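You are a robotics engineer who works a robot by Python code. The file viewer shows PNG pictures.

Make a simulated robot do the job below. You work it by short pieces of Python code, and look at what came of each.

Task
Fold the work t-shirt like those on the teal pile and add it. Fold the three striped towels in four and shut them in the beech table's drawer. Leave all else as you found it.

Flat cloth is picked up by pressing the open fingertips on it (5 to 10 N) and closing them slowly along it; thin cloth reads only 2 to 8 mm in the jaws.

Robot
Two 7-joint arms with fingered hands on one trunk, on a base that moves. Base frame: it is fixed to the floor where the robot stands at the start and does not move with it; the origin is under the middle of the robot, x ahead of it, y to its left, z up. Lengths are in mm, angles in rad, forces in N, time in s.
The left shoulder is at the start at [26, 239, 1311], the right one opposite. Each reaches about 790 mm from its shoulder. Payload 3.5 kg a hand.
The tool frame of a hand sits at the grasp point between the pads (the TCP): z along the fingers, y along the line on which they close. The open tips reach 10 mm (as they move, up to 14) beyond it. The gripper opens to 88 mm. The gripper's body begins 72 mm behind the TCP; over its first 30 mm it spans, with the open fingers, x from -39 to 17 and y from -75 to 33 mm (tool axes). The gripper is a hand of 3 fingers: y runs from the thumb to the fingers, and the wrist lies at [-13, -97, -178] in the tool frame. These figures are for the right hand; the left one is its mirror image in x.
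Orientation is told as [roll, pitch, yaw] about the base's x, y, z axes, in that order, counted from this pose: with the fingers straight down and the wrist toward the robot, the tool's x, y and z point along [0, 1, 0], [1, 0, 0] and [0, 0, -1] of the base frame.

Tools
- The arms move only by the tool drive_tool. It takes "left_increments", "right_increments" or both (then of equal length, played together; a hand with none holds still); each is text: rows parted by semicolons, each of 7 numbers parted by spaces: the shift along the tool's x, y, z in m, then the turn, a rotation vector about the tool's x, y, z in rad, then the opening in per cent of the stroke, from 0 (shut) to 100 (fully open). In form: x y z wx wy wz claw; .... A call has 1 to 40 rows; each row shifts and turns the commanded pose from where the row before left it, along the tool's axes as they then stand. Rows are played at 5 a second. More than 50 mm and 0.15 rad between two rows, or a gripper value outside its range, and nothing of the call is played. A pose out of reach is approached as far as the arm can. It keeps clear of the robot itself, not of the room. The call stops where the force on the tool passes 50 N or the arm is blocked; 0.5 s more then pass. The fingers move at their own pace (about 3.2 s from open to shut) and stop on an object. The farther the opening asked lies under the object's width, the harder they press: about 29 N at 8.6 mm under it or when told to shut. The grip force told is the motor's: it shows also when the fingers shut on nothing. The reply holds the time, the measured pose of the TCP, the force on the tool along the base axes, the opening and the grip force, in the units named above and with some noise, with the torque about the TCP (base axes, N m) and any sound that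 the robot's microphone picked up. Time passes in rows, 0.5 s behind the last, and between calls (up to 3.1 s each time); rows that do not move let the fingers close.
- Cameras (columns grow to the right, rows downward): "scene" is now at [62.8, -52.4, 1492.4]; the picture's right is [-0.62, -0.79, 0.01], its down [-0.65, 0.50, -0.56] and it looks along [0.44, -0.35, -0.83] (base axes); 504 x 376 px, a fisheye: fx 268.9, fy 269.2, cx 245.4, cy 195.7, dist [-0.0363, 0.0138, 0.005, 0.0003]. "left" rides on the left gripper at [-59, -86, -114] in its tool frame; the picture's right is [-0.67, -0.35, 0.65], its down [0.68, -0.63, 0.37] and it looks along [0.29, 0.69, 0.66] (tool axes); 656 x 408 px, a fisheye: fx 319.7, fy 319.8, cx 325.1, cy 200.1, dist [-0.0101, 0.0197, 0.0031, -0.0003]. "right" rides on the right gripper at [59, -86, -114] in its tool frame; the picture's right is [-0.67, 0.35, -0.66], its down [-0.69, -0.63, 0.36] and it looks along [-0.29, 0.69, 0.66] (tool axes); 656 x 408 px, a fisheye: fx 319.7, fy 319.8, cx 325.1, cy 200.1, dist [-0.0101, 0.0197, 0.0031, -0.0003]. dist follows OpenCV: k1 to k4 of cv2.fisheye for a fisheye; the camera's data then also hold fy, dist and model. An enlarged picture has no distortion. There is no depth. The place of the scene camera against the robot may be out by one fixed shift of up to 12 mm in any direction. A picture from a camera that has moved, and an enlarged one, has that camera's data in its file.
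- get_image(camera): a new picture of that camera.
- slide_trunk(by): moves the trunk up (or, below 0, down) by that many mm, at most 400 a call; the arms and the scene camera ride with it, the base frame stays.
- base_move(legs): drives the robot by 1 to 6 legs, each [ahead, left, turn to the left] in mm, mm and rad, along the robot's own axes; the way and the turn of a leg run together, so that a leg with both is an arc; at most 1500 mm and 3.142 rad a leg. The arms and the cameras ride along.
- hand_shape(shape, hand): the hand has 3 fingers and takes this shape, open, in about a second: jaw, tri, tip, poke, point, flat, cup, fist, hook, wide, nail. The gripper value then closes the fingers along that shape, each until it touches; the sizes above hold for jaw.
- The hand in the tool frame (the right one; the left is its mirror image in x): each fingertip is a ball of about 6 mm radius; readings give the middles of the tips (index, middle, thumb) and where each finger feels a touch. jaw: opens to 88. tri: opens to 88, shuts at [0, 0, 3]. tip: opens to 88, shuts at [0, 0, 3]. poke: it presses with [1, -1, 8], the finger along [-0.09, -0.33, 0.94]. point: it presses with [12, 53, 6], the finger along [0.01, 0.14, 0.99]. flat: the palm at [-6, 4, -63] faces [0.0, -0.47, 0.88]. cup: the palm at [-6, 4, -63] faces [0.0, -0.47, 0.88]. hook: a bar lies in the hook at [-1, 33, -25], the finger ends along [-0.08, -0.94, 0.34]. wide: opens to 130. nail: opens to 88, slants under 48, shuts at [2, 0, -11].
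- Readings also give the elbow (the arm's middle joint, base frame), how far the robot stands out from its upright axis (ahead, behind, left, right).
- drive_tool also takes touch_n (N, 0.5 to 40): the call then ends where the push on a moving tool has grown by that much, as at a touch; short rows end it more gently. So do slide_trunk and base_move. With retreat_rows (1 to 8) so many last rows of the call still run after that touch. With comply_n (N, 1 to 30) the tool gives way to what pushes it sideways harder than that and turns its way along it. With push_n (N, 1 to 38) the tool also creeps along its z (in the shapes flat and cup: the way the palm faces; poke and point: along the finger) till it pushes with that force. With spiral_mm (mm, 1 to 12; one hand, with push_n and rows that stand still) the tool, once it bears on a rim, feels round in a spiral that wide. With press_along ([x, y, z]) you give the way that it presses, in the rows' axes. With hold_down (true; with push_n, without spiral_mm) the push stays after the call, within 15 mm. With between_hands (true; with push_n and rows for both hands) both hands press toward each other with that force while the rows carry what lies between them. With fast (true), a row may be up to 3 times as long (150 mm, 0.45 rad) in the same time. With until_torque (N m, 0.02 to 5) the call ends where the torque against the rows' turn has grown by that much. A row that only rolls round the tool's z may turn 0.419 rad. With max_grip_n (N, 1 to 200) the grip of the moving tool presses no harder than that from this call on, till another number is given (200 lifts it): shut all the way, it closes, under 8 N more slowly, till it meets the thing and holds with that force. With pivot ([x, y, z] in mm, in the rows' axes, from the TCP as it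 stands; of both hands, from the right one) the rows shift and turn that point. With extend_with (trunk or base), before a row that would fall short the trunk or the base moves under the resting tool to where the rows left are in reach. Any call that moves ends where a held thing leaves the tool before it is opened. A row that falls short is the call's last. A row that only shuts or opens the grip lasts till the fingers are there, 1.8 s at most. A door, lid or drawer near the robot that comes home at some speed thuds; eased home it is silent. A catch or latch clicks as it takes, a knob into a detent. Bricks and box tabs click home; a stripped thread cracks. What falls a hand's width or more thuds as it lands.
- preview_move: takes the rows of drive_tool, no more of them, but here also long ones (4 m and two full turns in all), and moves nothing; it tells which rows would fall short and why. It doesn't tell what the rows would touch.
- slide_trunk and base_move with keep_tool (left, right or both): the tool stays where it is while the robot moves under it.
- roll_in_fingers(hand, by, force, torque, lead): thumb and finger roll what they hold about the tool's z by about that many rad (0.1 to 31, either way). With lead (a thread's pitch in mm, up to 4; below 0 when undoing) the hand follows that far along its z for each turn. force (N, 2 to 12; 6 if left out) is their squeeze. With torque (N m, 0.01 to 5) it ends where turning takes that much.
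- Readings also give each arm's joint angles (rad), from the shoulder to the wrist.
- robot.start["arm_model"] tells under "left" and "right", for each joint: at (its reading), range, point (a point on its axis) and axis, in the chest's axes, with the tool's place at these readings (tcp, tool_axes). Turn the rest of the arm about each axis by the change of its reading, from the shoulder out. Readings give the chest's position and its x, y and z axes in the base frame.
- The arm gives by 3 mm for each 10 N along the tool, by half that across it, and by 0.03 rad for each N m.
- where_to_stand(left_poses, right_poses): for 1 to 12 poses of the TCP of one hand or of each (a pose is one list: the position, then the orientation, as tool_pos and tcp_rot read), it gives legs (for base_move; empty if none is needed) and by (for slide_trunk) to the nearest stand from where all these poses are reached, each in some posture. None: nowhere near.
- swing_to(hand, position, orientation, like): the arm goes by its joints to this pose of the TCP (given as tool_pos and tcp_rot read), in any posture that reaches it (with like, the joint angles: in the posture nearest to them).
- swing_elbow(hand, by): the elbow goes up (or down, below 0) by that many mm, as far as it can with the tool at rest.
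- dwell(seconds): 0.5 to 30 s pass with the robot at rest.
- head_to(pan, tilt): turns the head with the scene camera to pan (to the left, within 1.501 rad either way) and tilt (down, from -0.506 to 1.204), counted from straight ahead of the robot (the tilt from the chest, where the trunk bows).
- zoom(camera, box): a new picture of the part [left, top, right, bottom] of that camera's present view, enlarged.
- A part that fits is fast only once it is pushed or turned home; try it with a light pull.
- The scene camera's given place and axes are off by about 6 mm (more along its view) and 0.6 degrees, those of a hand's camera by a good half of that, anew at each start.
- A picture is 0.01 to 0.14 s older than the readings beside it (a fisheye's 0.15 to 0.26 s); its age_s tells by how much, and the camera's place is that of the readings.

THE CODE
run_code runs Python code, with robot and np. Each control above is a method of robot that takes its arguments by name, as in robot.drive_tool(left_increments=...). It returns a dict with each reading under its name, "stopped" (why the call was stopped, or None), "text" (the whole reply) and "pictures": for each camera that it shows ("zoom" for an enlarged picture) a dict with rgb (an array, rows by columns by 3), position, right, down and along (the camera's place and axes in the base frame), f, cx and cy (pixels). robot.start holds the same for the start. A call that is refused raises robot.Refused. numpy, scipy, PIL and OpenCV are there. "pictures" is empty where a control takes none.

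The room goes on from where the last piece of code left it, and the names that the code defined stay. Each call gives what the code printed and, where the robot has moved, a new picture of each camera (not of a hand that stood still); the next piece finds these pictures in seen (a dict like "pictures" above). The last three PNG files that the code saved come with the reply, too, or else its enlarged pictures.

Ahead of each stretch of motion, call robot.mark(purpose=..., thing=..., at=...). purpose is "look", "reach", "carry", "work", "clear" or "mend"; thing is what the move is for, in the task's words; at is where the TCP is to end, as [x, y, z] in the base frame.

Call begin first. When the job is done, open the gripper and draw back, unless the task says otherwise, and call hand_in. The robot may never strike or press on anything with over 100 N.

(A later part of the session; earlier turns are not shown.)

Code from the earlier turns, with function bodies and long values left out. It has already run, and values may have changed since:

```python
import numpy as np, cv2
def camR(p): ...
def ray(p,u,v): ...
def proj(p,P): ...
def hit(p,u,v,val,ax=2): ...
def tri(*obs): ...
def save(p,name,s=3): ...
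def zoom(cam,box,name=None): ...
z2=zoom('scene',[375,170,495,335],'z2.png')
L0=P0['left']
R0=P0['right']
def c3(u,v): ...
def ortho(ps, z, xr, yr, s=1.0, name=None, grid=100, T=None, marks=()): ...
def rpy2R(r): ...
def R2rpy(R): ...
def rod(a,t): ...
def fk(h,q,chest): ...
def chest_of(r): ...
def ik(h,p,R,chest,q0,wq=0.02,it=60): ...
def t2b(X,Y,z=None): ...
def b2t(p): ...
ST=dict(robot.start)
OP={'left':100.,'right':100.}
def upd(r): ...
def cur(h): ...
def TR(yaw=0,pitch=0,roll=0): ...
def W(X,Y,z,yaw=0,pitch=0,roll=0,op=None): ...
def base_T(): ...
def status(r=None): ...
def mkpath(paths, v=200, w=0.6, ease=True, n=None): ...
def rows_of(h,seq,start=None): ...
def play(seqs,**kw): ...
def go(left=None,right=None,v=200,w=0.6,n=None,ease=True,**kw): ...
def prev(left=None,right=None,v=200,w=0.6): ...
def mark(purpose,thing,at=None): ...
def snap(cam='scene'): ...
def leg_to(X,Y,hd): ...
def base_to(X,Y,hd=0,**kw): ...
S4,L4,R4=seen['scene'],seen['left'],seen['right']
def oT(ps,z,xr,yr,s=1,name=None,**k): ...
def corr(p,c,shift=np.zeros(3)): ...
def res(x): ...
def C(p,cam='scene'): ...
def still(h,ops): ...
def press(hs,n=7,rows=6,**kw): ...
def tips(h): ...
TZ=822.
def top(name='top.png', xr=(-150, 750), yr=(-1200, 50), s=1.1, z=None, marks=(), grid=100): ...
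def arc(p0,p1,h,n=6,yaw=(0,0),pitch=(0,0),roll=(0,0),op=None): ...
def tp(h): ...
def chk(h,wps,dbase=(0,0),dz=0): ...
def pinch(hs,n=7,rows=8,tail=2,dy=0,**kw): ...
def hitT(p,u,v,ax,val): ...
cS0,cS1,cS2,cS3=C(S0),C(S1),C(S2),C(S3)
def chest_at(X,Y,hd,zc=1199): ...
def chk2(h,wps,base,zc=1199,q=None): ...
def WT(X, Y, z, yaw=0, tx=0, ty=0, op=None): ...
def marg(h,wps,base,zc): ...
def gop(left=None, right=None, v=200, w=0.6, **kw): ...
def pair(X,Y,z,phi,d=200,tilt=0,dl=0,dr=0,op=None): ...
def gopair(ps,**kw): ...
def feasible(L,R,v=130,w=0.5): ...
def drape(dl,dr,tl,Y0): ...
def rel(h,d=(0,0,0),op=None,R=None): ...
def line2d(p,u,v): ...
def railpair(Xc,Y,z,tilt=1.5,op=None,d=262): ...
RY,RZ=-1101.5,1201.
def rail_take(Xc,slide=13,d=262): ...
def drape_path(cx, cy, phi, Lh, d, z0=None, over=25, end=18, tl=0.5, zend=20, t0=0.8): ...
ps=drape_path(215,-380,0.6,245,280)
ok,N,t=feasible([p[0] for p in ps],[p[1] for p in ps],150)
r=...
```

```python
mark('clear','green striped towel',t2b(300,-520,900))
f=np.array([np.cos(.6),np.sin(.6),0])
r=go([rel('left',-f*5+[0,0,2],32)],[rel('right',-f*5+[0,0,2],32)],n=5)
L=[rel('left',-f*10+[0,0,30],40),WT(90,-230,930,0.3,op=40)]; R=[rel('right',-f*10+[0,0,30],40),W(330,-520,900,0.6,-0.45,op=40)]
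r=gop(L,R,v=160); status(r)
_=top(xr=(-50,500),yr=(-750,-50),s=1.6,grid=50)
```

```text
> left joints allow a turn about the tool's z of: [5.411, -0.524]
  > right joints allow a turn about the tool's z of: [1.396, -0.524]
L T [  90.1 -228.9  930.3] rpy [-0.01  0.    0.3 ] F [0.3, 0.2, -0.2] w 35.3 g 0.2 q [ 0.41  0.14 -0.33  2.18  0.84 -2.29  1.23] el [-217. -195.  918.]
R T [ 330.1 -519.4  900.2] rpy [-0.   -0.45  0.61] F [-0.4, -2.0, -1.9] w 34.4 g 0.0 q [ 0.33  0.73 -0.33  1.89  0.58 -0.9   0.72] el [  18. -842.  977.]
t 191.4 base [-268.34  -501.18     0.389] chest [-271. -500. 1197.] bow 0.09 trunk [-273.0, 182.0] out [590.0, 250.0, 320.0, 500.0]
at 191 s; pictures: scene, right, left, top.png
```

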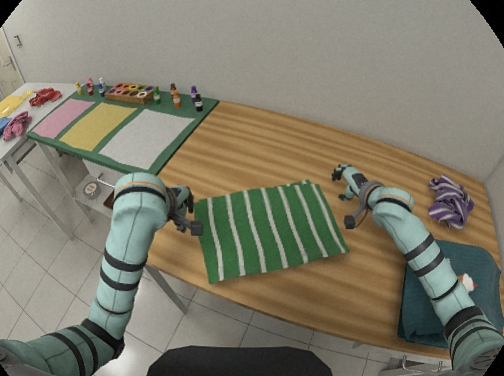

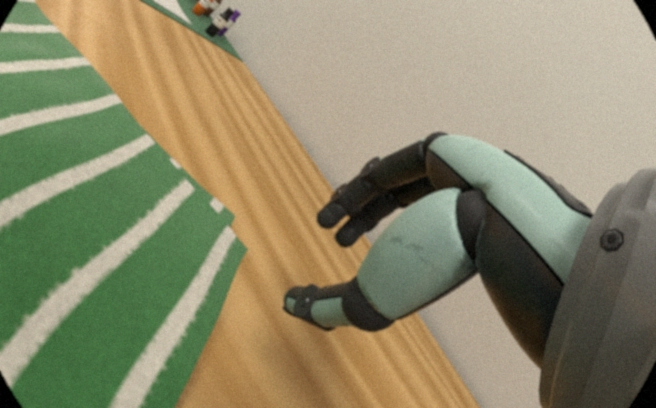

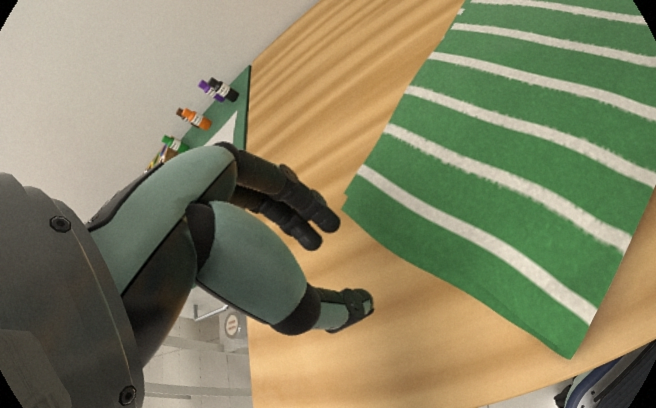

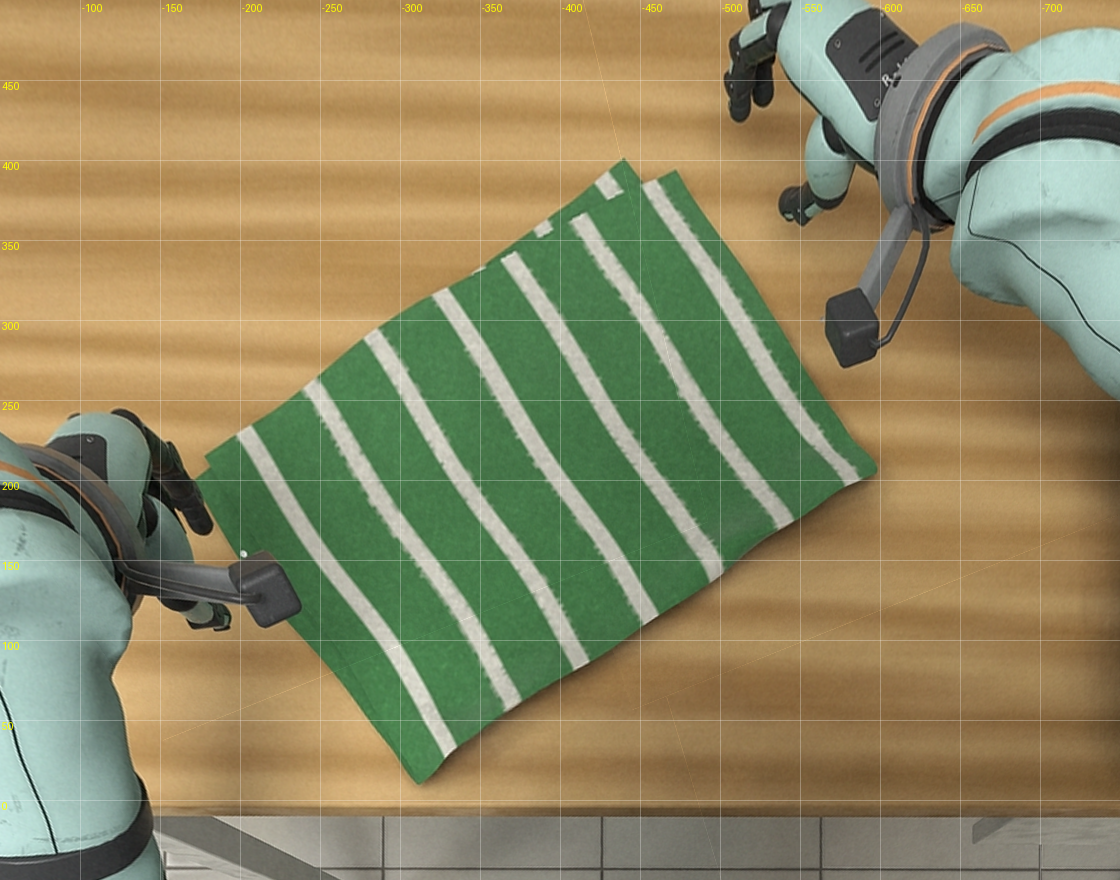

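```python
def thumb_at(h_,X,Y,z,yaw,pitch,op=None):
    R=TR(yaw,pitch); return (t2b(X,Y,z)-R@np.array(ST[h_+'_fingertips'][2]),R,op)
mark('work','green striped towel',t2b(400,-448,840))
R=[thumb_at('right',374,-479,850,.6,-.45),thumb_at('right',375,-478,826,.6,-.45)]
r=gop(None,R,v=70); status(r); print(tips('right'))
R=[thumb_at('right',388,-460,826,.6,-.45)]
r=gop(None,R,v=30); status(r); print(tips('right'))
mark('clear','green striped towel',t2b(200,-640,960))
r=gop(None,[thumb_at('right',388,-461,860,.6,-.45),W(200,-680,975,0.5,-.5,op=50)],v=180); status(r)
_=top(xr=(-50,500),yr=(-750,-50),s=1.6,grid=50)
```

```text
> right joints allow a turn about the tool's z of: [1.396, -0.349]
L T [  89.  -229.1  930.6] rpy [-0.01  0.    0.3 ] F [1.2, 0.0, -0.5] w 35.3 g 0.0 q [ 0.41  0.14 -0.33  2.18  0.84 -2.29  1.23] el [-218. -195.  918.]
R T [ 390.8 -466.6  840.4] rpy [ 0.   -0.45  0.6 ] F [0.6, -1.1, 3.0] w 34.2 g 0.1 q [ 0.53  0.55 -0.44  1.43  0.46 -0.65  0.6 ] el [  52. -768.  971.]
t 193.8 base [-268.365 -501.084    0.389] chest [-272. -500. 1197.] bow 0.09 trunk [-273.0, 182.0] out [660.0, 250.0, 330.0, 450.0]
[[ 405.9 -450.2  848.1]
 [ 413.8 -462.1  847.9]
 [ 374.1 -477.7  828.5]]
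  > right joints allow a turn about the tool's z of: [2.269, -0.349]
L T [  88.8 -229.1  930.7] rpy [-0.01  0.    0.3 ] F [1.1, 0.0, -0.5] w 35.3 g 0.0 q [ 0.41  0.14 -0.33  2.18  0.84 -2.29  1.23] el [-217. -195.  919.]
R T [ 404.  -448.9  840.5] rpy [ 0.   -0.44  0.6 ] F [-1.3, -3.8, 8.4] w 34.6 g 0.1 q [ 0.6   0.52 -0.46  1.33  0.46 -0.63  0.58] el [  65. -748.  976.]
t 195.2 base [-268.34  -501.18     0.389] chest [-273. -500. 1197.] bow 0.09 trunk [-273.0, 182.0] out [680.0, 250.0, 330.0, 430.0]
[[ 419.2 -432.5  848.1]
 [ 427.1 -444.4  847.9]
 [ 387.4 -460.1  828.7]]
  > right joints allow a turn about the tool's z of: [0.175, -0.873]
L T [  89.9 -229.4  930.3] rpy [-0.01  0.    0.3 ] F [-0.8, 1.4, -0.9] w 35.3 g 0.0 q [ 0.42  0.14 -0.33  2.18  0.84 -2.29  1.23] el [-217. -195.  918.]
R T [ 199.7 -680.5  968.8] rpy [ 0.  -0.5  0.5] F [0.9, -0.7, -2.4] w 42.1 g 0.0 q [-0.46  0.95  0.24  2.47  0.68 -0.8   0.77] el [-150. -973. 1046.]
t 198.5 base [-268.365 -501.084    0.389] chest [-273. -500. 1197.] bow 0.09 trunk [-273.0, 182.0] out [490.0, 250.0, 320.0, 560.0]
at 198 s; pictures: scene, right, top.png
```

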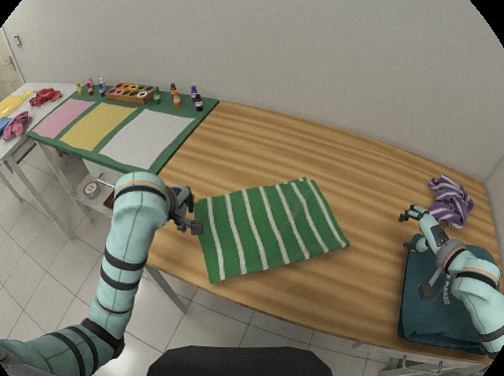

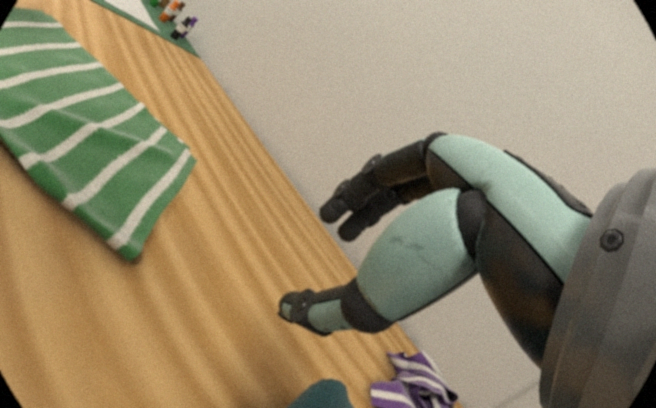

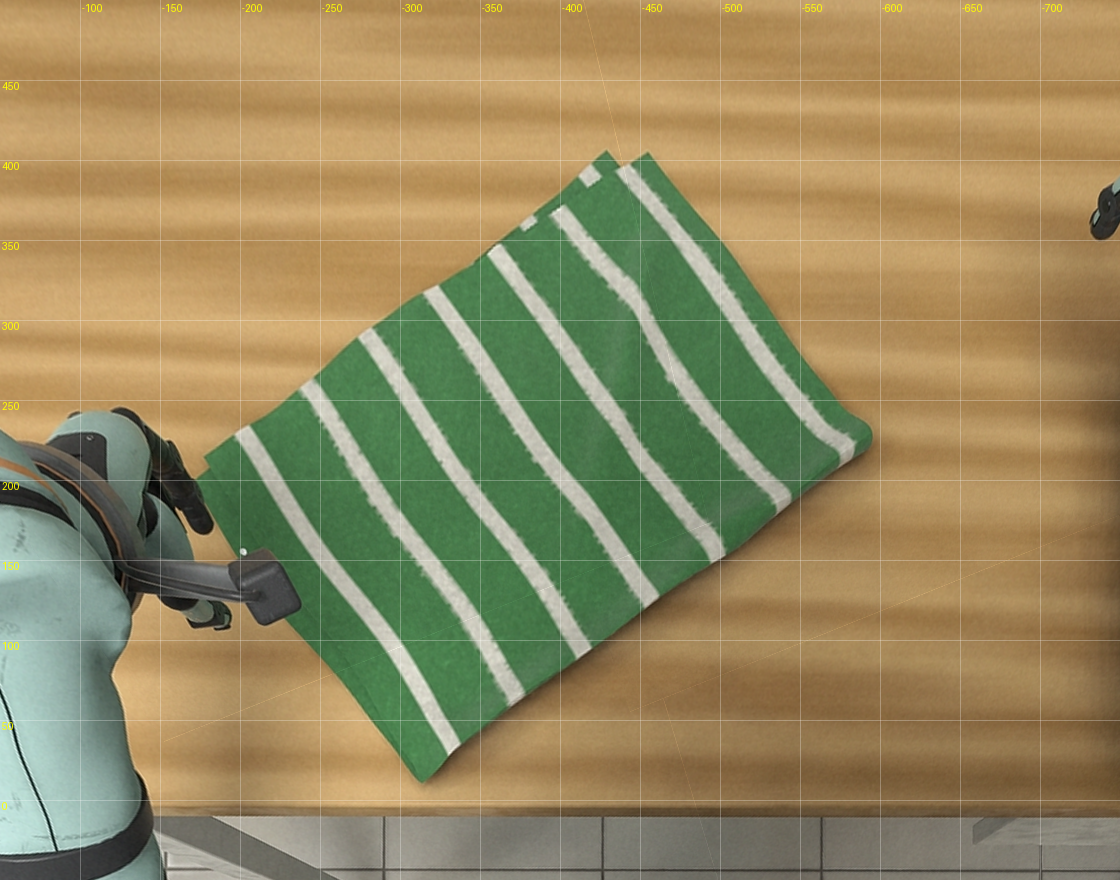

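```python
cz2=C(z2); cL0=C(L0,'left'); cR0=C(R0,'right'); cS4=C(S4)
X,e=tri((cz2,70,345),(cL0,539,32),(cR0,350,151),(cS0,*c3(714,604))); print('handle left corner',b2t(X),e); HL=b2t(X)
print('right corner',hitT(cz2,165,394,2,HL[2]),'left post',hitT(cz2,71,322,2,HL[2]),'right post',hitT(cz2,168,376,2,HL[2]))
X,e=tri((cS0,*c3(591,646)),(cS1,*c3(1069,904)),(cL0,459,97),(cR0,275,75)); print('front LL',b2t(X),e); DL=b2t(X)
print('front UL',hitT(cR0,321,26,0,DL[0]),hitT(cL0,427,51,0,DL[0]),'front LR',hitT(cS0,*c3(890,541),0,DL[0]),hitT(cz2,262,448,0,DL[0]))
for base in[(-290,-470,-0.9),(-290,-450,-1.1),(-330,-470,-0.7)]:
    print(base); chk2('right',[W(-90,-880,780,0,-1.0),W(-25,-880,735,0,-1.0),W(-180,-880,735,0,-1.0),W(-350,-880,735,0,-1.0)],base,1199)
```

```text
handle left corner [ -36.536 -848.619  741.296] [4.0, 1.4, 3.1, 4.3]
right corner [ -33.04  -969.819  741.296] left post [  -4.671 -845.323  741.296] right post [  -4.818 -972.318  741.296]
front LL [   5.147 -704.638  683.573] [1.9, 2.8, 3.0, 2.3]
front UL [   5.147 -704.38   785.554] [   5.147 -699.829  788.177] front LR [    5.147 -1107.552   678.003] [    5.147 -1116.741   678.419]
(-290, -470, -0.9)
  r [ -90. -880.  780.] q [ 0.3   0.64 -0.86  1.36  0.03  0.72  0.19] err 0.0 0.0 el [-520. -816.  952.] wr [-292. -893.  795.]
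  r [ -25. -880.  735.] q [ 0.46  0.37 -0.89  0.91 -0.08  0.89  0.16] err 0.0 0.0 el [-428. -804.  935.] wr [-227. -893.  750.]
  r [-180. -880.  735.] q [ 0.16  0.69 -0.82  1.23 -0.14  1.02  0.14] err 0.0 0.0 el [-559. -794.  953.] wr [-382. -893.  750.]
  r [-350. -880.  735.] q [-0.07  0.92 -0.78  1.19 -0.24  1.45 -0.02] err 0.0 0.0 el [-640. -779.  998.] wr [-552. -893.  750.]
(-290, -450, -1.1)
  r [ -90. -880.  780.] q [ 0.57  0.49 -1.07  1.09 -0.02  0.83  0.28] err 0.0 0.0 el [-502. -788.  960.] wr [-292. -893.  795.]
  r [ -25. -880.  735.] q [ 0.8   0.02 -1.24  0.2  -0.03  1.3   0.15] err 0.5 0.0 el [-349. -753.  970.] wr [-227. -892.  750.]
  r [-180. -880.  735.] q [ 0.44  0.56 -1.    0.99 -0.21  1.1   0.23] err 0.0 0.0 el [-542. -765.  951.] wr [-382. -893.  750.]
  r [-350. -880.  735.] q [ 0.21  0.81 -0.85  1.02 -0.42  1.47  0.16] err 0.0 0.0 el [-636. -737.  976.] wr [-552. -893.  750.]
(-330, -470, -0.7)
  r [ -90. -880.  780.] q [ 0.12  0.62 -0.64  1.42  0.    0.66  0.19] err 0.0 0.0 el [-529. -826.  943.] wr [-292. -893.  795.]
  r [ -25. -880.  735.] q [ 0.34  0.43 -0.74  1.01 -0.    0.82  0.1 ] err 0.0 0.0 el [-440. -823.  930.] wr [-227. -893.  750.]
  r [-180. -880.  735.] q [ 0.02  0.72 -0.72  1.31  0.02  0.98  0.01] err 0.0 0.0 el [-568. -823.  957.] wr [-382. -893.  750.]
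  r [-350. -880.  735.] q [-0.23  0.94 -0.76  1.27 -0.05  1.44 -0.18] err 0.0 0.0 el [-647. -819. 1011.] wr [-552. -893.  750.]
at 198 s; pictures: none, as the robot has not moved
```

```python
mark('reach',"the beech table's drawer",t2b(-30,-905,738))
r=base_to(-305,-450,-0.62); status(r)
R=[W(-150,-905,880,-0.2,-0.8,op=48),W(-110,-905,785,0,-1.0,op=48),W(-75,-905,762,0,-1.0,op=48)]
r=gop(None,R,v=170); status(r)
```

```text
L T [ 113.9 -605.2  930.3] rpy [-0.01  0.   -0.7 ] F [0.0, 1.6, 0.3] w 35.3 g 0.0 q [ 0.42  0.14 -0.33  2.18  0.84 -2.29  1.23] el [ -22. -329.  918.]
R T [-206.2 -941.7  968.6] rpy [ 0.  -0.5 -0.5] F [-1.6, -2.2, -2.3] w 42.1 g 0.2 q [-0.46  0.95  0.24  2.47  0.68 -0.8   0.78] el [-641. -806. 1046.]
t 201.3 base [-305.923 -447.239   -0.613] chest [-310. -447. 1197.] bow 0.09 trunk [-272.0, 182.0] out [490.0, 250.0, 320.0, 560.0]
  > right joints allow a turn about the tool's z of: [1.222, -3.316]
L T [ 114.  -604.9  930.4] rpy [-0.01  0.   -0.7 ] F [-0.2, 1.1, 0.3] w 35.3 g 0.1 q [ 0.41  0.13 -0.33  2.18  0.84 -2.29  1.23] el [ -24. -329.  918.]
R T [ -75.  -905.6  762.3] rpy [ 0. -1. -0.] F [-2.4, -2.5, -3.0] w 42.1 g 0.0 q [ 0.11  0.69 -0.59  1.29  0.01  0.82  0.18] el [-490. -831.  952.]
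t 204.3 base [-305.898 -447.336   -0.613] chest [-309. -447. 1197.] bow 0.09 trunk [-272.0, 182.0] out [490.0, 250.0, 320.0, 500.0]
at 204 s; pictures: scene, right, left
```

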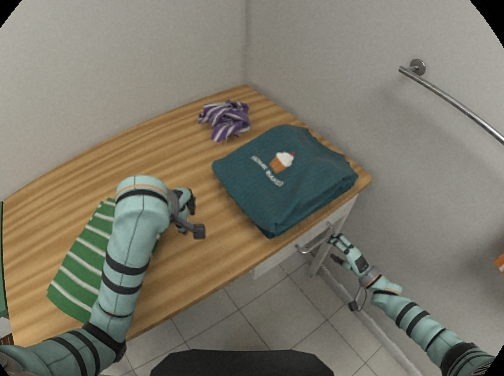

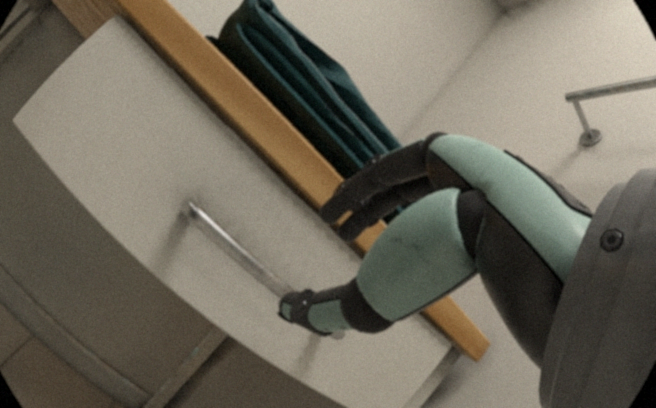

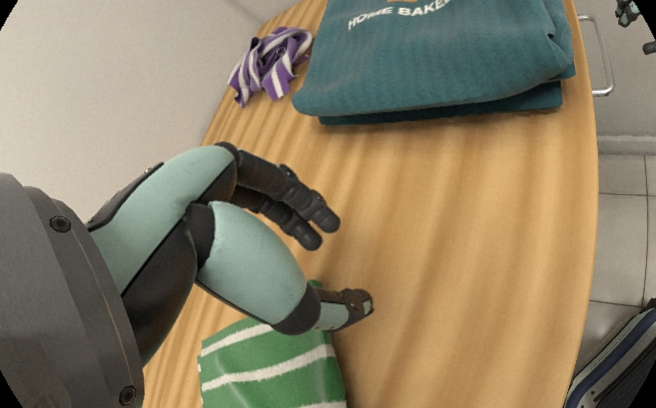

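```python
Rr=C(seen['right'],'right'); Ll=C(seen['left'],'left'); Sc=C(seen['scene'])
def lineXZ(p,u,v):
    d=ray(p,u,v); o=b2t(p['position']); dd=b2t(np.asarray(p['position'])+d)-o
    n=np.array([-dd[2],dd[0]]); n/=np.linalg.norm(n); return n,n@o[[0,2]]
ob=[(Rr,215,229),(Rr,270,277),(Ll,610,70),(Ll,602,35),(Sc,315,246)]
A=np.array([lineXZ(*o)[0] for o in ob]); b=np.array([lineXZ(*o)[1] for o in ob]); c=np.linalg.lstsq(A,b,rcond=None)[0]; print('bar X,z',c,A@c-b)
_=zoom('right',[190,0,420,220],'z1.png'); _=zoom('scene',[205,110,370,250],'z2.png')
```

```text
bar X,z [-35.086 737.47 ] [-0.171 -0.473 -1.135 -0.428  1.643]
at 204 s; pictures: z1.png, z2.png
```

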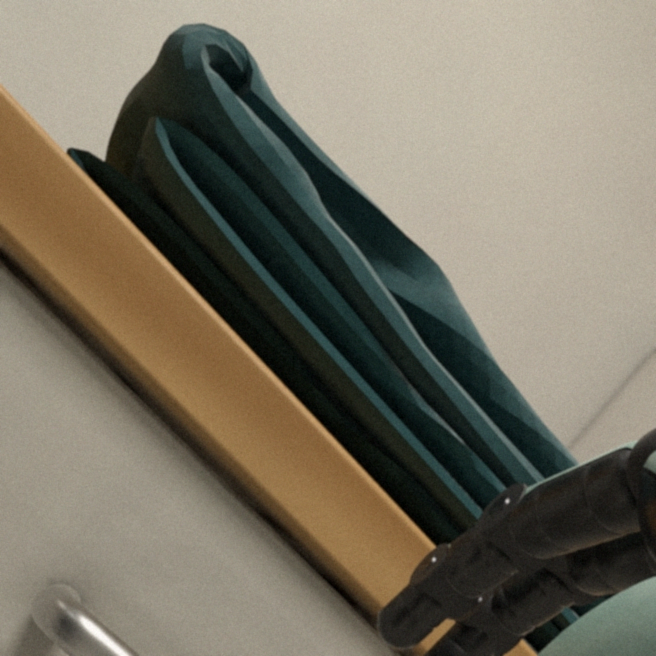

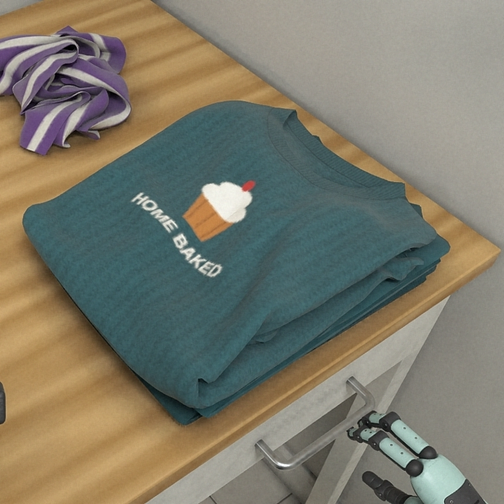

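```python
r=gop(None,[W(-31,-905,735.5,0,-1.0,op=44)],v=70)
r=upd(robot.drive_tool(right_increments=still('right',[20,0,0,0]),max_grip_n=200)); OP['right']=0.; status(r); print(tips('right'))
mark('work',"the beech table's drawer",t2b(-330,-905,735))
r=go(None,[rel('right',(-120,0,0))],v=70,comply_n=8); status(r)
```

```text
> right joints allow a turn about the tool's z of: [1.222, -3.491]
L T [ 114.2 -605.3  930.3] rpy [-0.01  0.   -0.7 ] F [-0.2, 1.4, -0.1] w 35.3 g 0.1 q [ 0.41  0.13 -0.33  2.18  0.84 -2.3   1.24] el [ -24. -329.  918.]
R T [ -30.6 -905.1  734.2] rpy [ 0. -1. -0.] F [-1.3, -3.3, -1.9] w 9.2 g 29.1 q [ 0.25  0.56 -0.64  1.04 -0.03  0.9   0.15] el [-434. -826.  938.]
t 207.6 base [-305.898 -447.336   -0.613] chest [-308. -448. 1196.] bow 0.09 trunk [-272.0, 182.0] out [510.0, 250.0, 320.0, 460.0]
[[ -25.4 -900.5  739.8]
 [ -24.7 -913.3  738.7]
 [ -34.9 -904.5  726.2]]
STOPPED: stopped in row 5 (right hand): the held thing left the tool; the commanded pose is now the measured one
  > right joints allow a turn about the tool's z of: [1.396, -3.316]
  > stopped in row 5 (right hand): the held thing left the tool; the commanded pose is now the measured one
L T [ 114.7 -605.   930.1] rpy [-0.01  0.   -0.7 ] F [0.8, 1.4, -0.4] w 35.3 g 0.1 q [ 0.41  0.13 -0.33  2.18  0.84 -2.29  1.23] el [ -24. -329.  918.]
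R T [ -68.7 -904.5  735.8] rpy [ 0. -1. -0.] F [-2.6, -0.9, -2.5] w 0.0 g 12.1 q [ 0.16  0.63 -0.62  1.13 -0.03  0.92  0.14] el [-468. -825.  943.]
t 209.1 base [-305.898 -447.336   -0.613] chest [-308. -447. 1197.] bow 0.09 trunk [-272.0, 182.0] out [490.0, 250.0, 330.0, 480.0]
at 209 s; pictures: scene, right
```

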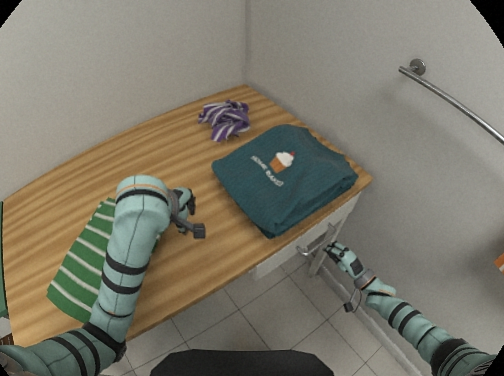

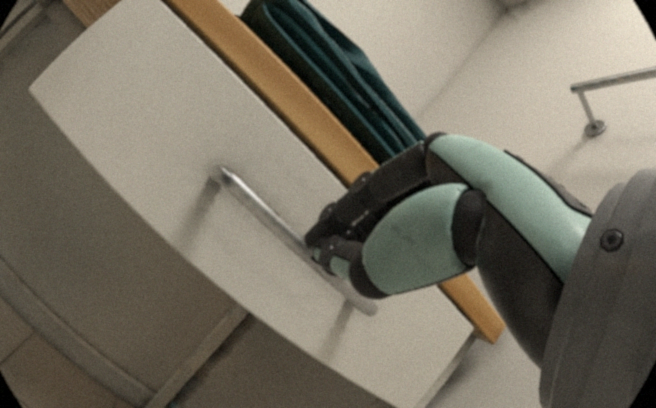

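```python
Rr=C(seen['right'],'right'); Sc=C(seen['scene'])
zs7=C(zoom('scene',[280,205,364,289],'z1.png'))
print(hitT(Rr,226,174,2,738),hitT(Rr,290,236,2,738),hitT(Sc,304,254,2,738))
n,bb=lineXZ(Rr,260,207); print((bb-n[1]*737.5)/n[0],n)
```

```text
[ -24.501 -848.91   738.   ] [ -22.033 -902.357  738.   ] [ -35.779 -843.978  738.   ]
-32.176346592049484 [-0.074  0.997]
at 209 s; pictures: z1.png
```

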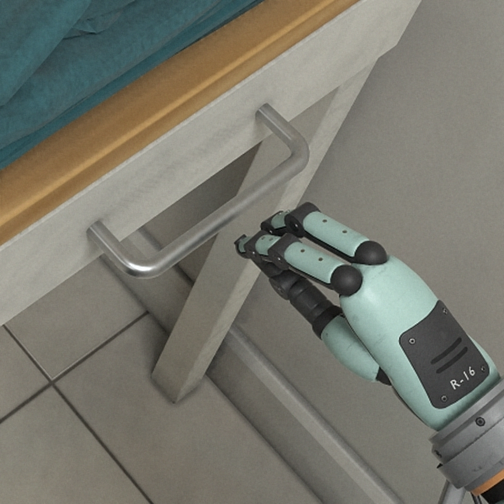

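```python
Ll=C(snap('left'),'left'); zl=C(zoom('left',[560,10,656,110],'z1.png'),'left')
mark('mend',"the beech table's drawer",t2b(-44,-905,697))
r=upd(robot.hand_shape(shape='hook',hand='right')); OP['right']=100.; status(r); print(ST['right_fingertips']); print(tips('right'))
ob=[(Rr,260,207),(zs7,215,218),(zs7,270,178)]
A=np.array([lineXZ(*o)[0] for o in ob]); b=np.array([lineXZ(*o)[1] for o in ob]); c=np.linalg.lstsq(A,b,rcond=None)[0]; print('bar X,z',c,A@c-b)
```

```text
L T [ 114.  -604.9  930.4] rpy [-0.01  0.   -0.7 ] F [0.7, 1.1, 0.9] w 35.3 g 0.1 q [ 0.41  0.13 -0.33  2.18  0.84 -2.29  1.23] el [ -24. -329.  918.]
R T [ -69.3 -904.5  735.9] rpy [ 0. -1. -0.] F [-2.3, -1.2, -2.6] w 40.0 g 0.1 q [ 0.16  0.63 -0.62  1.13 -0.03  0.92  0.14] el [-468. -825.  943.]
t 210.7 base [-305.898 -447.336   -0.613] chest [-309. -447. 1197.] bow 0.09 trunk [-272.0, 182.0] out [490.0, 250.0, 320.0, 480.0]
[[7.2, 29.3, -12.3], [-8.9, 32.5, -8.2], [41.0, 40.1, -34.4]]
[[ -63.8 -897.4  767.2]
 [ -58.7 -913.5  767.7]
 [ -76.5 -863.6  788.3]]
bar X,z [-41.093 736.834] [ 0.   -0.04  0.04]
at 211 s; pictures: scene, right, z1.png
```

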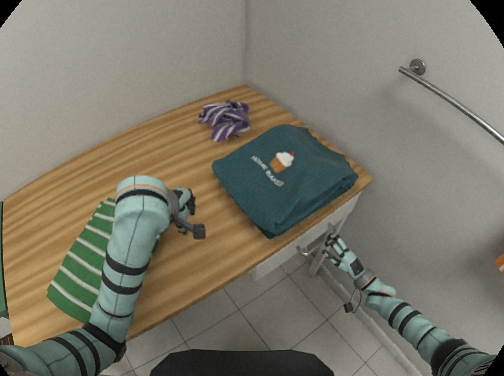

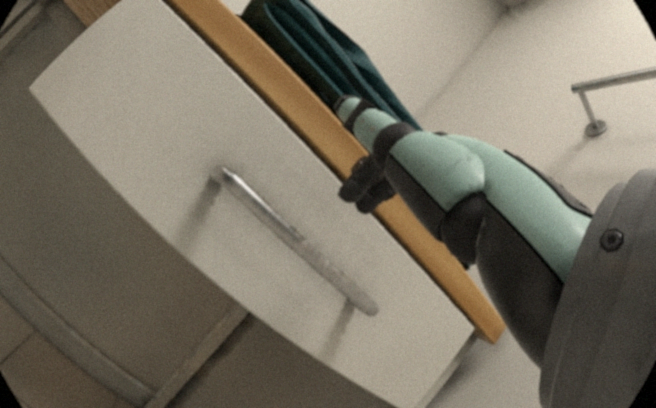

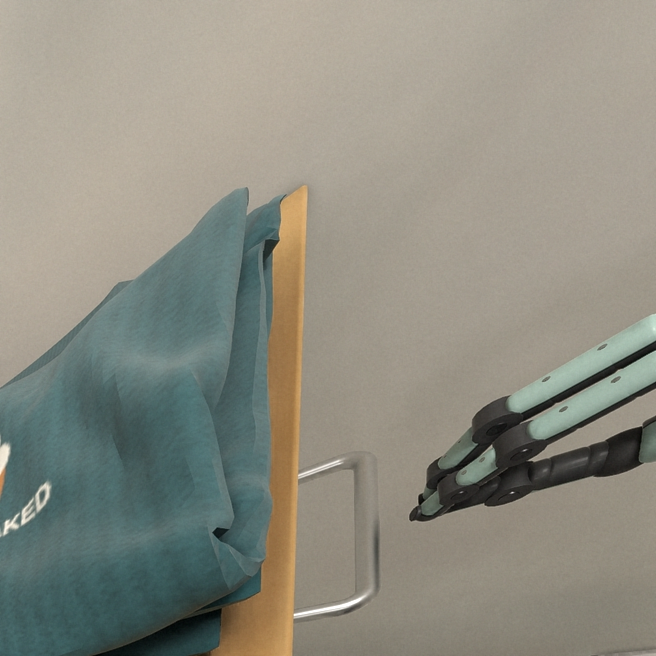

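```python
r=gop(None,[W(-40,-909,727,0,-0.9,op=100),W(-37,-909,712,0,-0.9),W(-38,-909,695,0,-0.9)],v=50,touch_n=12); status(r); print(tips('right'))
r=upd(robot.drive_tool(right_increments=still('right',[70,60,60]))); OP['right']=60.; status(r); print(tips('right'))
mark('work',"the beech table's drawer",t2b(-340,-909,695))
r=go(None,[rel('right',(-70,0,0))],v=40,comply_n=10); status(r); print(r['text'][-700:])
```

```text
> right joints allow a turn about the tool's z of: [1.222, -3.665]
L T [ 114.2 -604.9  930.3] rpy [-0.01  0.   -0.7 ] F [0.6, 1.1, 0.7] w 35.3 g 0.2 q [ 0.41  0.13 -0.33  2.18  0.84 -2.29  1.23] el [ -24. -329.  918.]
R T [ -37.3 -909.2  694.8] rpy [ 0.  -0.9 -0. ] F [-0.6, -2.4, -0.1] w 39.8 g 0.2 q [ 0.3   0.53 -0.69  0.89 -0.06  0.91  0.18] el [-416. -825.  936.]
t 213.6 base [-305.898 -447.336   -0.613] chest [-309. -447. 1197.] bow 0.09 trunk [-272.0, 182.0] out [520.0, 250.0, 320.0, 450.0]
[[ -32.  -902.5  724.8]
 [ -24.7 -918.4  725.3]
 [ -39.3 -868.2  747.6]]
  > right joints allow a turn about the tool's z of: [1.222, -3.665]
L T [ 115.2 -603.9  929.9] rpy [-0.01  0.   -0.7 ] F [0.6, 1.1, 0.8] w 35.3 g 0.1 q [ 0.41  0.13 -0.33  2.18  0.84 -2.29  1.24] el [ -24. -329.  918.]
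R T [ -32.2 -907.7  696.3] rpy [ 0.   -0.89 -0.  ] F [8.4, -4.0, 2.0] w 23.9 g 5.7 q [ 0.3   0.53 -0.69  0.9  -0.05  0.89  0.19] el [-414. -826.  937.]
t 215.1 base [-305.801 -447.31    -0.611] chest [-307. -447. 1197.] bow 0.09 trunk [-272.0, 182.0] out [510.0, 250.0, 330.0, 440.0]
[[ -39.  -901.6  722.8]
 [ -43.7 -917.3  719.7]
 [ -32.9 -872.4  753.3]]
  > right joints allow a turn about the tool's z of: [1.396, -3.316]
L T [ 114.9 -604.4  930. ] rpy [-0.01  0.   -0.7 ] F [-0.2, 1.2, 0.3] w 35.3 g 0.0 q [ 0.41  0.13 -0.33  2.18  0.84 -2.29  1.24] el [ -24. -329.  918.]
R T [-102.9 -908.7  695.1] rpy [ 0.   -0.89 -0.  ] F [11.1, -6.5, -1.3] w 24.9 g 2.6 q [ 0.14  0.65 -0.66  1.05 -0.05  0.93  0.16] el [-475. -826.  945.]
t 217.5 base [-305.898 -447.336   -0.613] chest [-308. -447. 1197.] bow 0.09 trunk [-272.0, 182.0] out [490.0, 250.0, 330.0, 480.0]
t_torque: [0.29, 0.01, 0.41]
right_gripper_width: 24.9
right_grip_force: 2.6
right_shape: hook
right_fingertips: [[6.1, 18.0, -21.4], [-7.9, 12.2, -23.4], [37.2, 41.9, -35.9]]
right_touch: [[6.9, 31.5, -26.2], [-7.8, 30.8, -25.0], -]
right_joint angles: [0.143, 0.649, -0.66, 1.054, -0.052, 0.927, 0.164]
right_elbow: [34.0, -213.0, 945.0]
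right joints allow a turn about the tool's z of: [1.396, -3.316]
trunk travel left (down, up): [-272.0, 182.0]
robot x, y, heading: [293.8, 110.7, -0.869]
stands out: [490.0, 250.0, 330.0, 480.0]
chest position: [292.3, 111.3, 1196.6]
chest axes: [[0.642, -0.7612, -0.0921], [0.7644, 0.6447, -0.0003], [0.0596, -0.0702, 0.9958]]
head pan, tilt: [-0.002, 0.798]
at 218 s; pictures: scene, right
```

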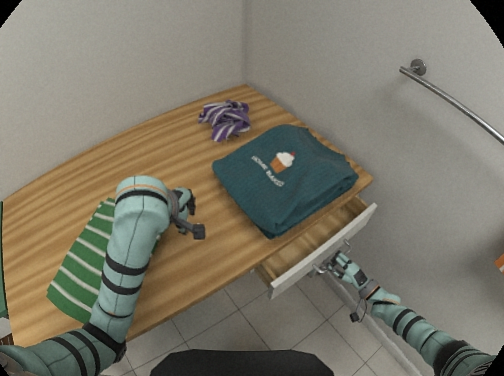

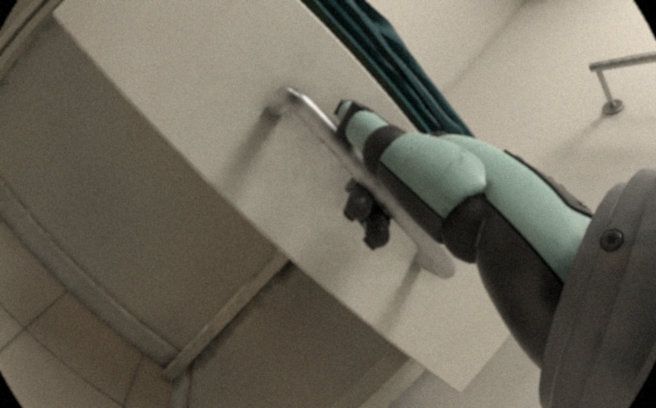

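```python
R=[rel('right',(-260,0,0))]
print(feasible(None,R,100))
r=go(None,R,v=100,touch_n=12); status(r)
```

```text
(True, 15, 'every row is in reach')
  > right joints allow a turn about the tool's z of: [1.571, -2.793]
L T [ 114.9 -604.2  930.1] rpy [-0.01  0.   -0.7 ] F [0.1, 1.4, 0.1] w 35.3 g 0.0 q [ 0.41  0.13 -0.33  2.18  0.84 -2.29  1.23] el [ -24. -329.  918.]
R T [-363.2 -909.   692.6] rpy [ 0.   -0.88 -0.  ] F [10.6, -6.2, 2.6] w 24.8 g 2.8 q [-0.24  0.86 -0.62  0.93 -0.23  1.59 -0.08] el [-593. -806.  993.]
t 228.4 base [-305.898 -447.336   -0.613] chest [-308. -446. 1197.] bow 0.09 trunk [-272.0, 182.0] out [490.0, 250.0, 330.0, 580.0]
at 228 s; pictures: scene, right
```

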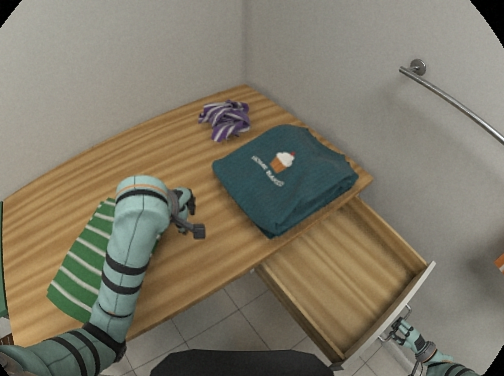

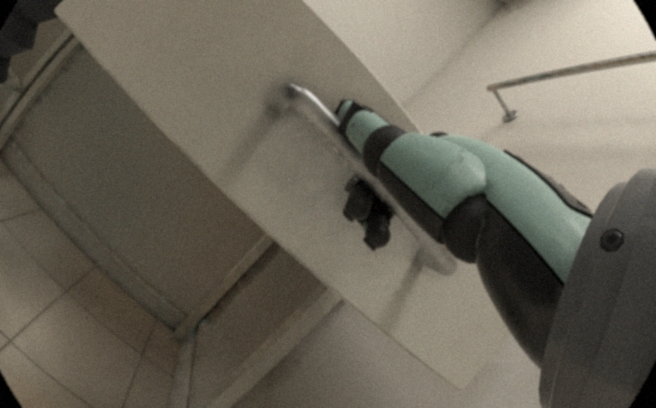

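```python
mark('clear',"the beech table's drawer",t2b(-150,-760,930))
r=go(None,[rel('right',(3,0,1),100)],n=4)
R=[rel('right',(4,0,38)),W(-350,-890,800,-0.1,-0.8),W(-240,-830,900,-0.5,-0.5),W(-20,-720,945,-0.8,-0.25)]
print(feasible(None,R,200))
Sd=C(snap())
r=gop(None,R,v=200); status(r)
r=upd(robot.hand_shape(shape='jaw',hand='right')); OP['right']=100.
Sd2=C(snap()); zd=C(zoom('scene',[240,180,445,376],'z1.png'))
```

```text
(False, 16, 'right hand would fall short: row 9, 10, 11, 12, 13, 14, 15, 16 (row 9: joint 4 at its end (1 is at the shoulder); short by 27.0 mm and 0.07 rad; another posture of the arm reaches the last pose; with extend_with the robot looks for a place from which the rows are in reach)')
NOT MOVED: 15 right hand would fall short: row 8, 9, 10, 11, 12, 13, 14, 15 (row 8: joint 4 at its end (1 is at the shoulder); short by 24.0 mm and 0.07 rad; another posture of the arm reaches the last pose; with extend_with the robot looks for a place from which the rows are in reach)
right fingertips at the last pose, as now bent (base frame): [[521.0, -243.0, 963.0], [509.0, -252.0, 959.0], [553.0, -231.0, 987.0]]
Traceback (most recent call last):
  File "code68", line 7, in <module>
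    r=gop(None,R,v=200); status(r)
  File "code33", line 9, in gop
    print('NOT MOVED:',N,t); raise RuntimeError('short')
                             ^^^^^^^^^^^^^^^^^^^^^^^^^^^
RuntimeError: short
at 231 s; pictures: scene, right
```

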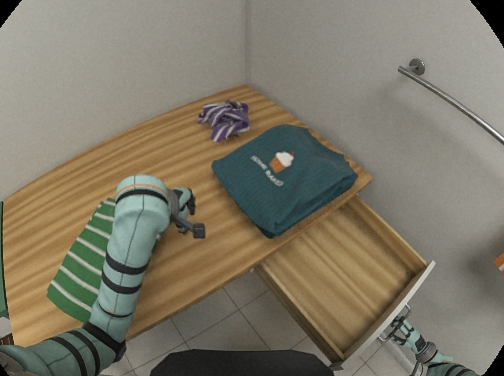

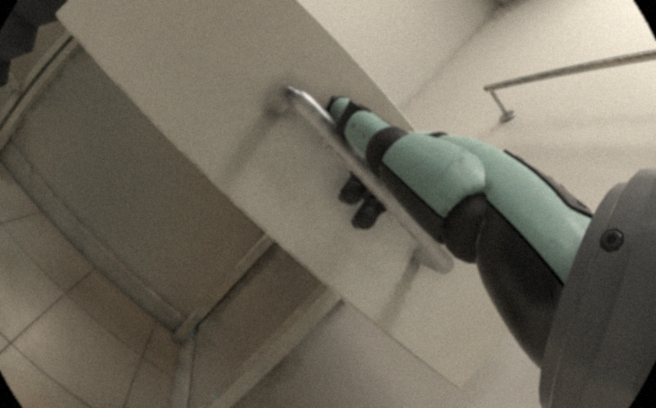

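```python
R=[rel('right',(3,0,40)),W(-358,-925,810,-0.2,-0.7),W(-250,-950,900,-0.6,-0.35),W(-90,-860,955,-0.85,-0.15),W(30,-720,960,-0.9,-0.1)]
print(feasible(None,R,220))
r=gop(None,R,v=220); status(r)
r=upd(robot.hand_shape(shape='jaw',hand='right')); OP['right']=100.
Sd2=C(snap()); zd=C(zoom('scene',[240,180,445,376],'z1.png'))
```

```text
(True, 19, 'every row is in reach')
  > right joints allow a turn about the tool's z of: [0.175, -4.887]
L T [ 114.3 -603.9  930. ] rpy [-0.01  0.   -0.7 ] F [1.0, 0.5, -0.6] w 35.3 g 0.1 q [ 0.41  0.14 -0.33  2.18  0.84 -2.29  1.23] el [ -24. -329.  918.]
R T [  31.9 -718.5  958.2] rpy [-0.01 -0.1  -0.9 ] F [-2.6, -1.3, -2.6] w 40.0 g 0.0 q [ 0.57 -0.09 -0.61  2.    0.61 -2.62  1.87] el [-254. -706.  937.]
t 235.8 base [-305.898 -447.336   -0.613] chest [-308. -446. 1197.] bow 0.09 trunk [-272.0, 182.0] out [490.0, 250.0, 330.0, 310.0]
at 237 s; pictures: scene, right, z1.png
```

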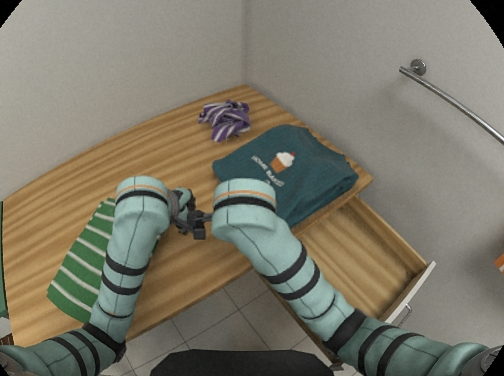

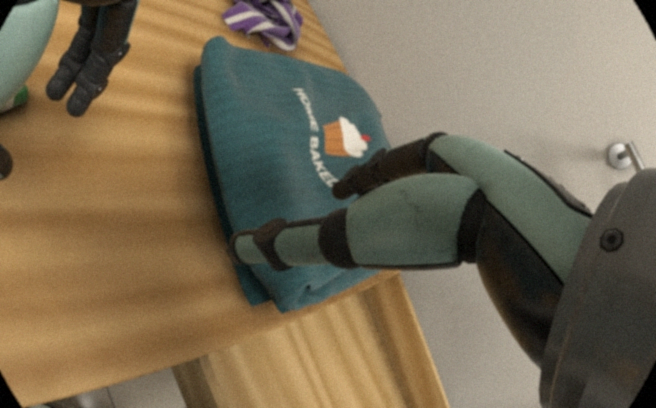

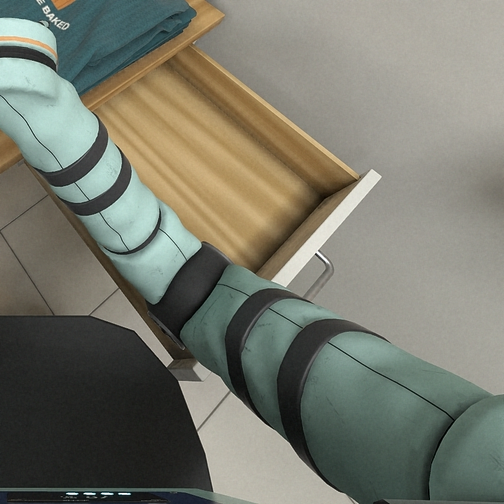

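```python
print(ST['right_fingertips'],ST['right_shape'])
for z in(775,785): print(z,'rim right-front',hitT(zd,358,180,2,z).round(),'rim right-back',hitT(zd,190,45,2,z).round(),'panel top right',hitT(zd,381,177,2,z).round(),'left rim',hitT(Sd,255,269,2,z).round(),hitT(Sd,335,360,2,z).round())
for z in(690,700): print(z,'floor right-front',hitT(zd,326,197,2,z).round(),'floor right-back',hitT(zd,165,62,2,z).round())
def mid_pre(near,far,z,op=46,tilt=0):
    near=np.array(near,float); far=np.array(far,float); d=far-near; M=(near+far)/2
    return pair(M[0],M[1],z,np.arctan2(d[1],d[0])-np.pi/2,np.linalg.norm(d),tilt,0,0,op)
g=((141,-440),(296,-326))
for base in[(-250,-200,-0.62),(-260,-260,-0.45)]:
    a=mid_pre(*g,832); b=mid_pre(*g,1020,tilt=.3); print(base,marg('left',[a[0],b[0]],base,1199)[0],marg('right',[a[1],b[1]],base,1199)[0])
```

```text
[[4.7, 48.2, 3.2], [-9.1, 48.1, 3.2], [7.1, -46.5, 3.1]] jaw
775 rim right-front [ -322. -1093.   775.] rim right-back [   -2. -1095.   775.] panel top right [ -340. -1126.   775.] left rim [  -4. -699.  775.] [-305. -705.  775.]
785 rim right-front [ -321. -1084.   785.] rim right-back [   -5. -1085.   785.] panel top right [ -338. -1117.   785.] left rim [  -8. -697.  785.] [-304. -702.  785.]
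690 floor right-front [ -322. -1097.   690.] floor right-back [   26. -1092.   690.]
700 floor right-front [ -321. -1089.   700.] floor right-back [   23. -1084.   700.]
(-250, -200, -0.62) 0.38 -0.03
(-260, -260, -0.45) 0.47 -0.43
at 237 s; pictures: none, as the robot has not moved
```

```python
for base in[(-250,-150,-0.62),(-250,-150,-0.8),(-250,-200,-0.85),(-240,-120,-0.75),(-220,-130,-0.7),(-250,-200,-0.62)]:
    a=mid_pre(*g,832); b=mid_pre(*g,1020,tilt=.4); print(base,marg('left',[a[0],b[0]],base,1199)[0],marg('right',[a[1],b[1]],base,1199)[0]); chk2('right',[a[1],b[1]],base)
```

```text
(-250, -150, -0.62) 0.45 0.15
  r [ 141. -440.  832.] q [ 0.56 -0.06 -0.59  1.54  0.3  -1.96  1.66] err 0.0 0.0 el [-201. -417.  938.] wr [  73. -369. 1010.]
  r [ 141. -440. 1020.] q [ 0.6  -0.26 -0.55  1.89 -0.09 -2.13  1.41] err 0.0 0.0 el [-171. -366.  953.] wr [  37. -320. 1146.]
(-250, -150, -0.8) 0.3 0.14
  r [ 141. -440.  832.] q [ 0.76 -0.09 -0.81  1.35  0.45 -1.87  1.74] err 0.0 0.0 el [-204. -434.  970.] wr [  73. -369. 1010.]
  r [ 141. -440. 1020.] q [ 0.74 -0.27 -0.67  1.73  0.06 -2.12  1.53] err 0.0 0.0 el [-184. -385.  975.] wr [  37. -320. 1146.]
(-250, -200, -0.85) 0.18 0.02
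  r [ 141. -440.  832.] q [ 0.77 -0.21 -0.9   1.29  0.43 -1.91  1.82] err 0.0 0.0 el [-199. -453.  975.] wr [  73. -369. 1010.]
  r [ 141. -440. 1020.] q [ 0.73 -0.38 -0.79  1.65  0.03 -2.17  1.61] err 1.8 0.0 el [-184. -405.  982.] wr [  37. -321. 1145.]
(-240, -120, -0.75) 0.37 0.21
  r [ 141. -440.  832.] q [ 0.69 -0.01 -0.71  1.45  0.43 -1.88  1.67] err 0.0 0.0 el [-205. -416.  957.] wr [  73. -369. 1010.]
  r [ 141. -440. 1020.] q [ 0.69 -0.2  -0.59  1.83  0.05 -2.1   1.44] err 0.0 0.0 el [-179. -368.  963.] wr [  37. -320. 1146.]
(-220, -130, -0.7) 0.33 0.18
  r [ 141. -440.  832.] q [ 0.54 -0.03 -0.63  1.6   0.34 -1.95  1.61] err 0.0 0.0 el [-202. -405.  934.] wr [  73. -369. 1010.]
  r [ 141. -440. 1020.] q [ 0.57 -0.23 -0.58  1.96 -0.04 -2.12  1.36] err 0.0 0.0 el [-167. -355.  947.] wr [  37. -320. 1146.]
(-250, -200, -0.62) 0.35 0.05
  r [ 141. -440.  832.] q [ 0.52 -0.16 -0.65  1.52  0.22 -2.    1.72] err 0.0 0.0 el [-197. -432.  936.] wr [  73. -369. 1010.]
  r [ 141. -440. 1020.] q [ 0.56 -0.36 -0.64  1.84 -0.18 -2.16  1.46] err 0.0 0.0 el [-171. -381.  957.] wr [  37. -320. 1146.]
at 237 s; pictures: none, as the robot has not moved
```

```python
mark('reach','green striped towel',t2b(141,-440,832))
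r=base_to(-250,-150,-0.66); status(r)
r=gopair([mid_pre(*g,890,52),mid_pre(*g,858,50)],v=150); status(r); print(tips('left'),tips('right'))
_=top(xr=(-50,500),yr=(-700,-100),s=1.6,grid=50,marks=g)
```

```text
L T [ 162.8 -327.8  930.1] rpy [-0.01  0.   -0.75] F [-1.1, 0.6, -0.5] w 35.3 g 0.1 q [ 0.41  0.14 -0.33  2.18  0.84 -2.29  1.23] el [ 38. -47. 918.]
R T [  74.6 -438.5  958.2] rpy [-0.01 -0.1  -0.95] F [-1.6, -2.9, -2.0] w 81.1 g 0.1 q [ 0.57 -0.09 -0.61  2.01  0.61 -2.62  1.87] el [-211. -413.  937.]
t 239.2 base [-253.703 -152.304   -0.662] chest [-252. -150. 1197.] bow 0.09 trunk [-272.0, 182.0] out [490.0, 260.0, 330.0, 300.0]
  > left joints allow a turn about the tool's z of: [2.094, -1.047]
  > right joints allow a turn about the tool's z of: [0.524, -2.967]
L T [ 295. -328.  858.] rpy [-0.    0.   -0.94] F [0.5, 1.3, -0.4] w 44.0 g 0.0 q [ 0.5   0.43 -0.25  1.7   0.9  -1.58  0.65] el [113.  -1. 953.]
R T [ 140.5 -440.9  857.9] rpy [ 0.    0.   -0.94] F [-2.9, -0.2, 0.1] w 40.5 g 0.1 q [ 0.77  0.08 -0.8   1.57  0.66 -2.12  1.95] el [-189. -473.  968.]
t 241.8 base [-253.703 -152.304   -0.662] chest [-251. -152. 1196.] bow 0.09 trunk [-272.0, 182.0] out [600.0, 260.0, 420.0, 300.0]
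[[ 306.8 -353.4  855.3]
 [ 319.  -345.2  854.8]
 [ 277.9 -304.5  855.7]] [[ 162.7 -461.8  854.6]
 [ 148.3 -467.5  854.9]
 [ 128.5 -423.7  856.9]]
at 242 s; pictures: scene, right, left, top.png
```

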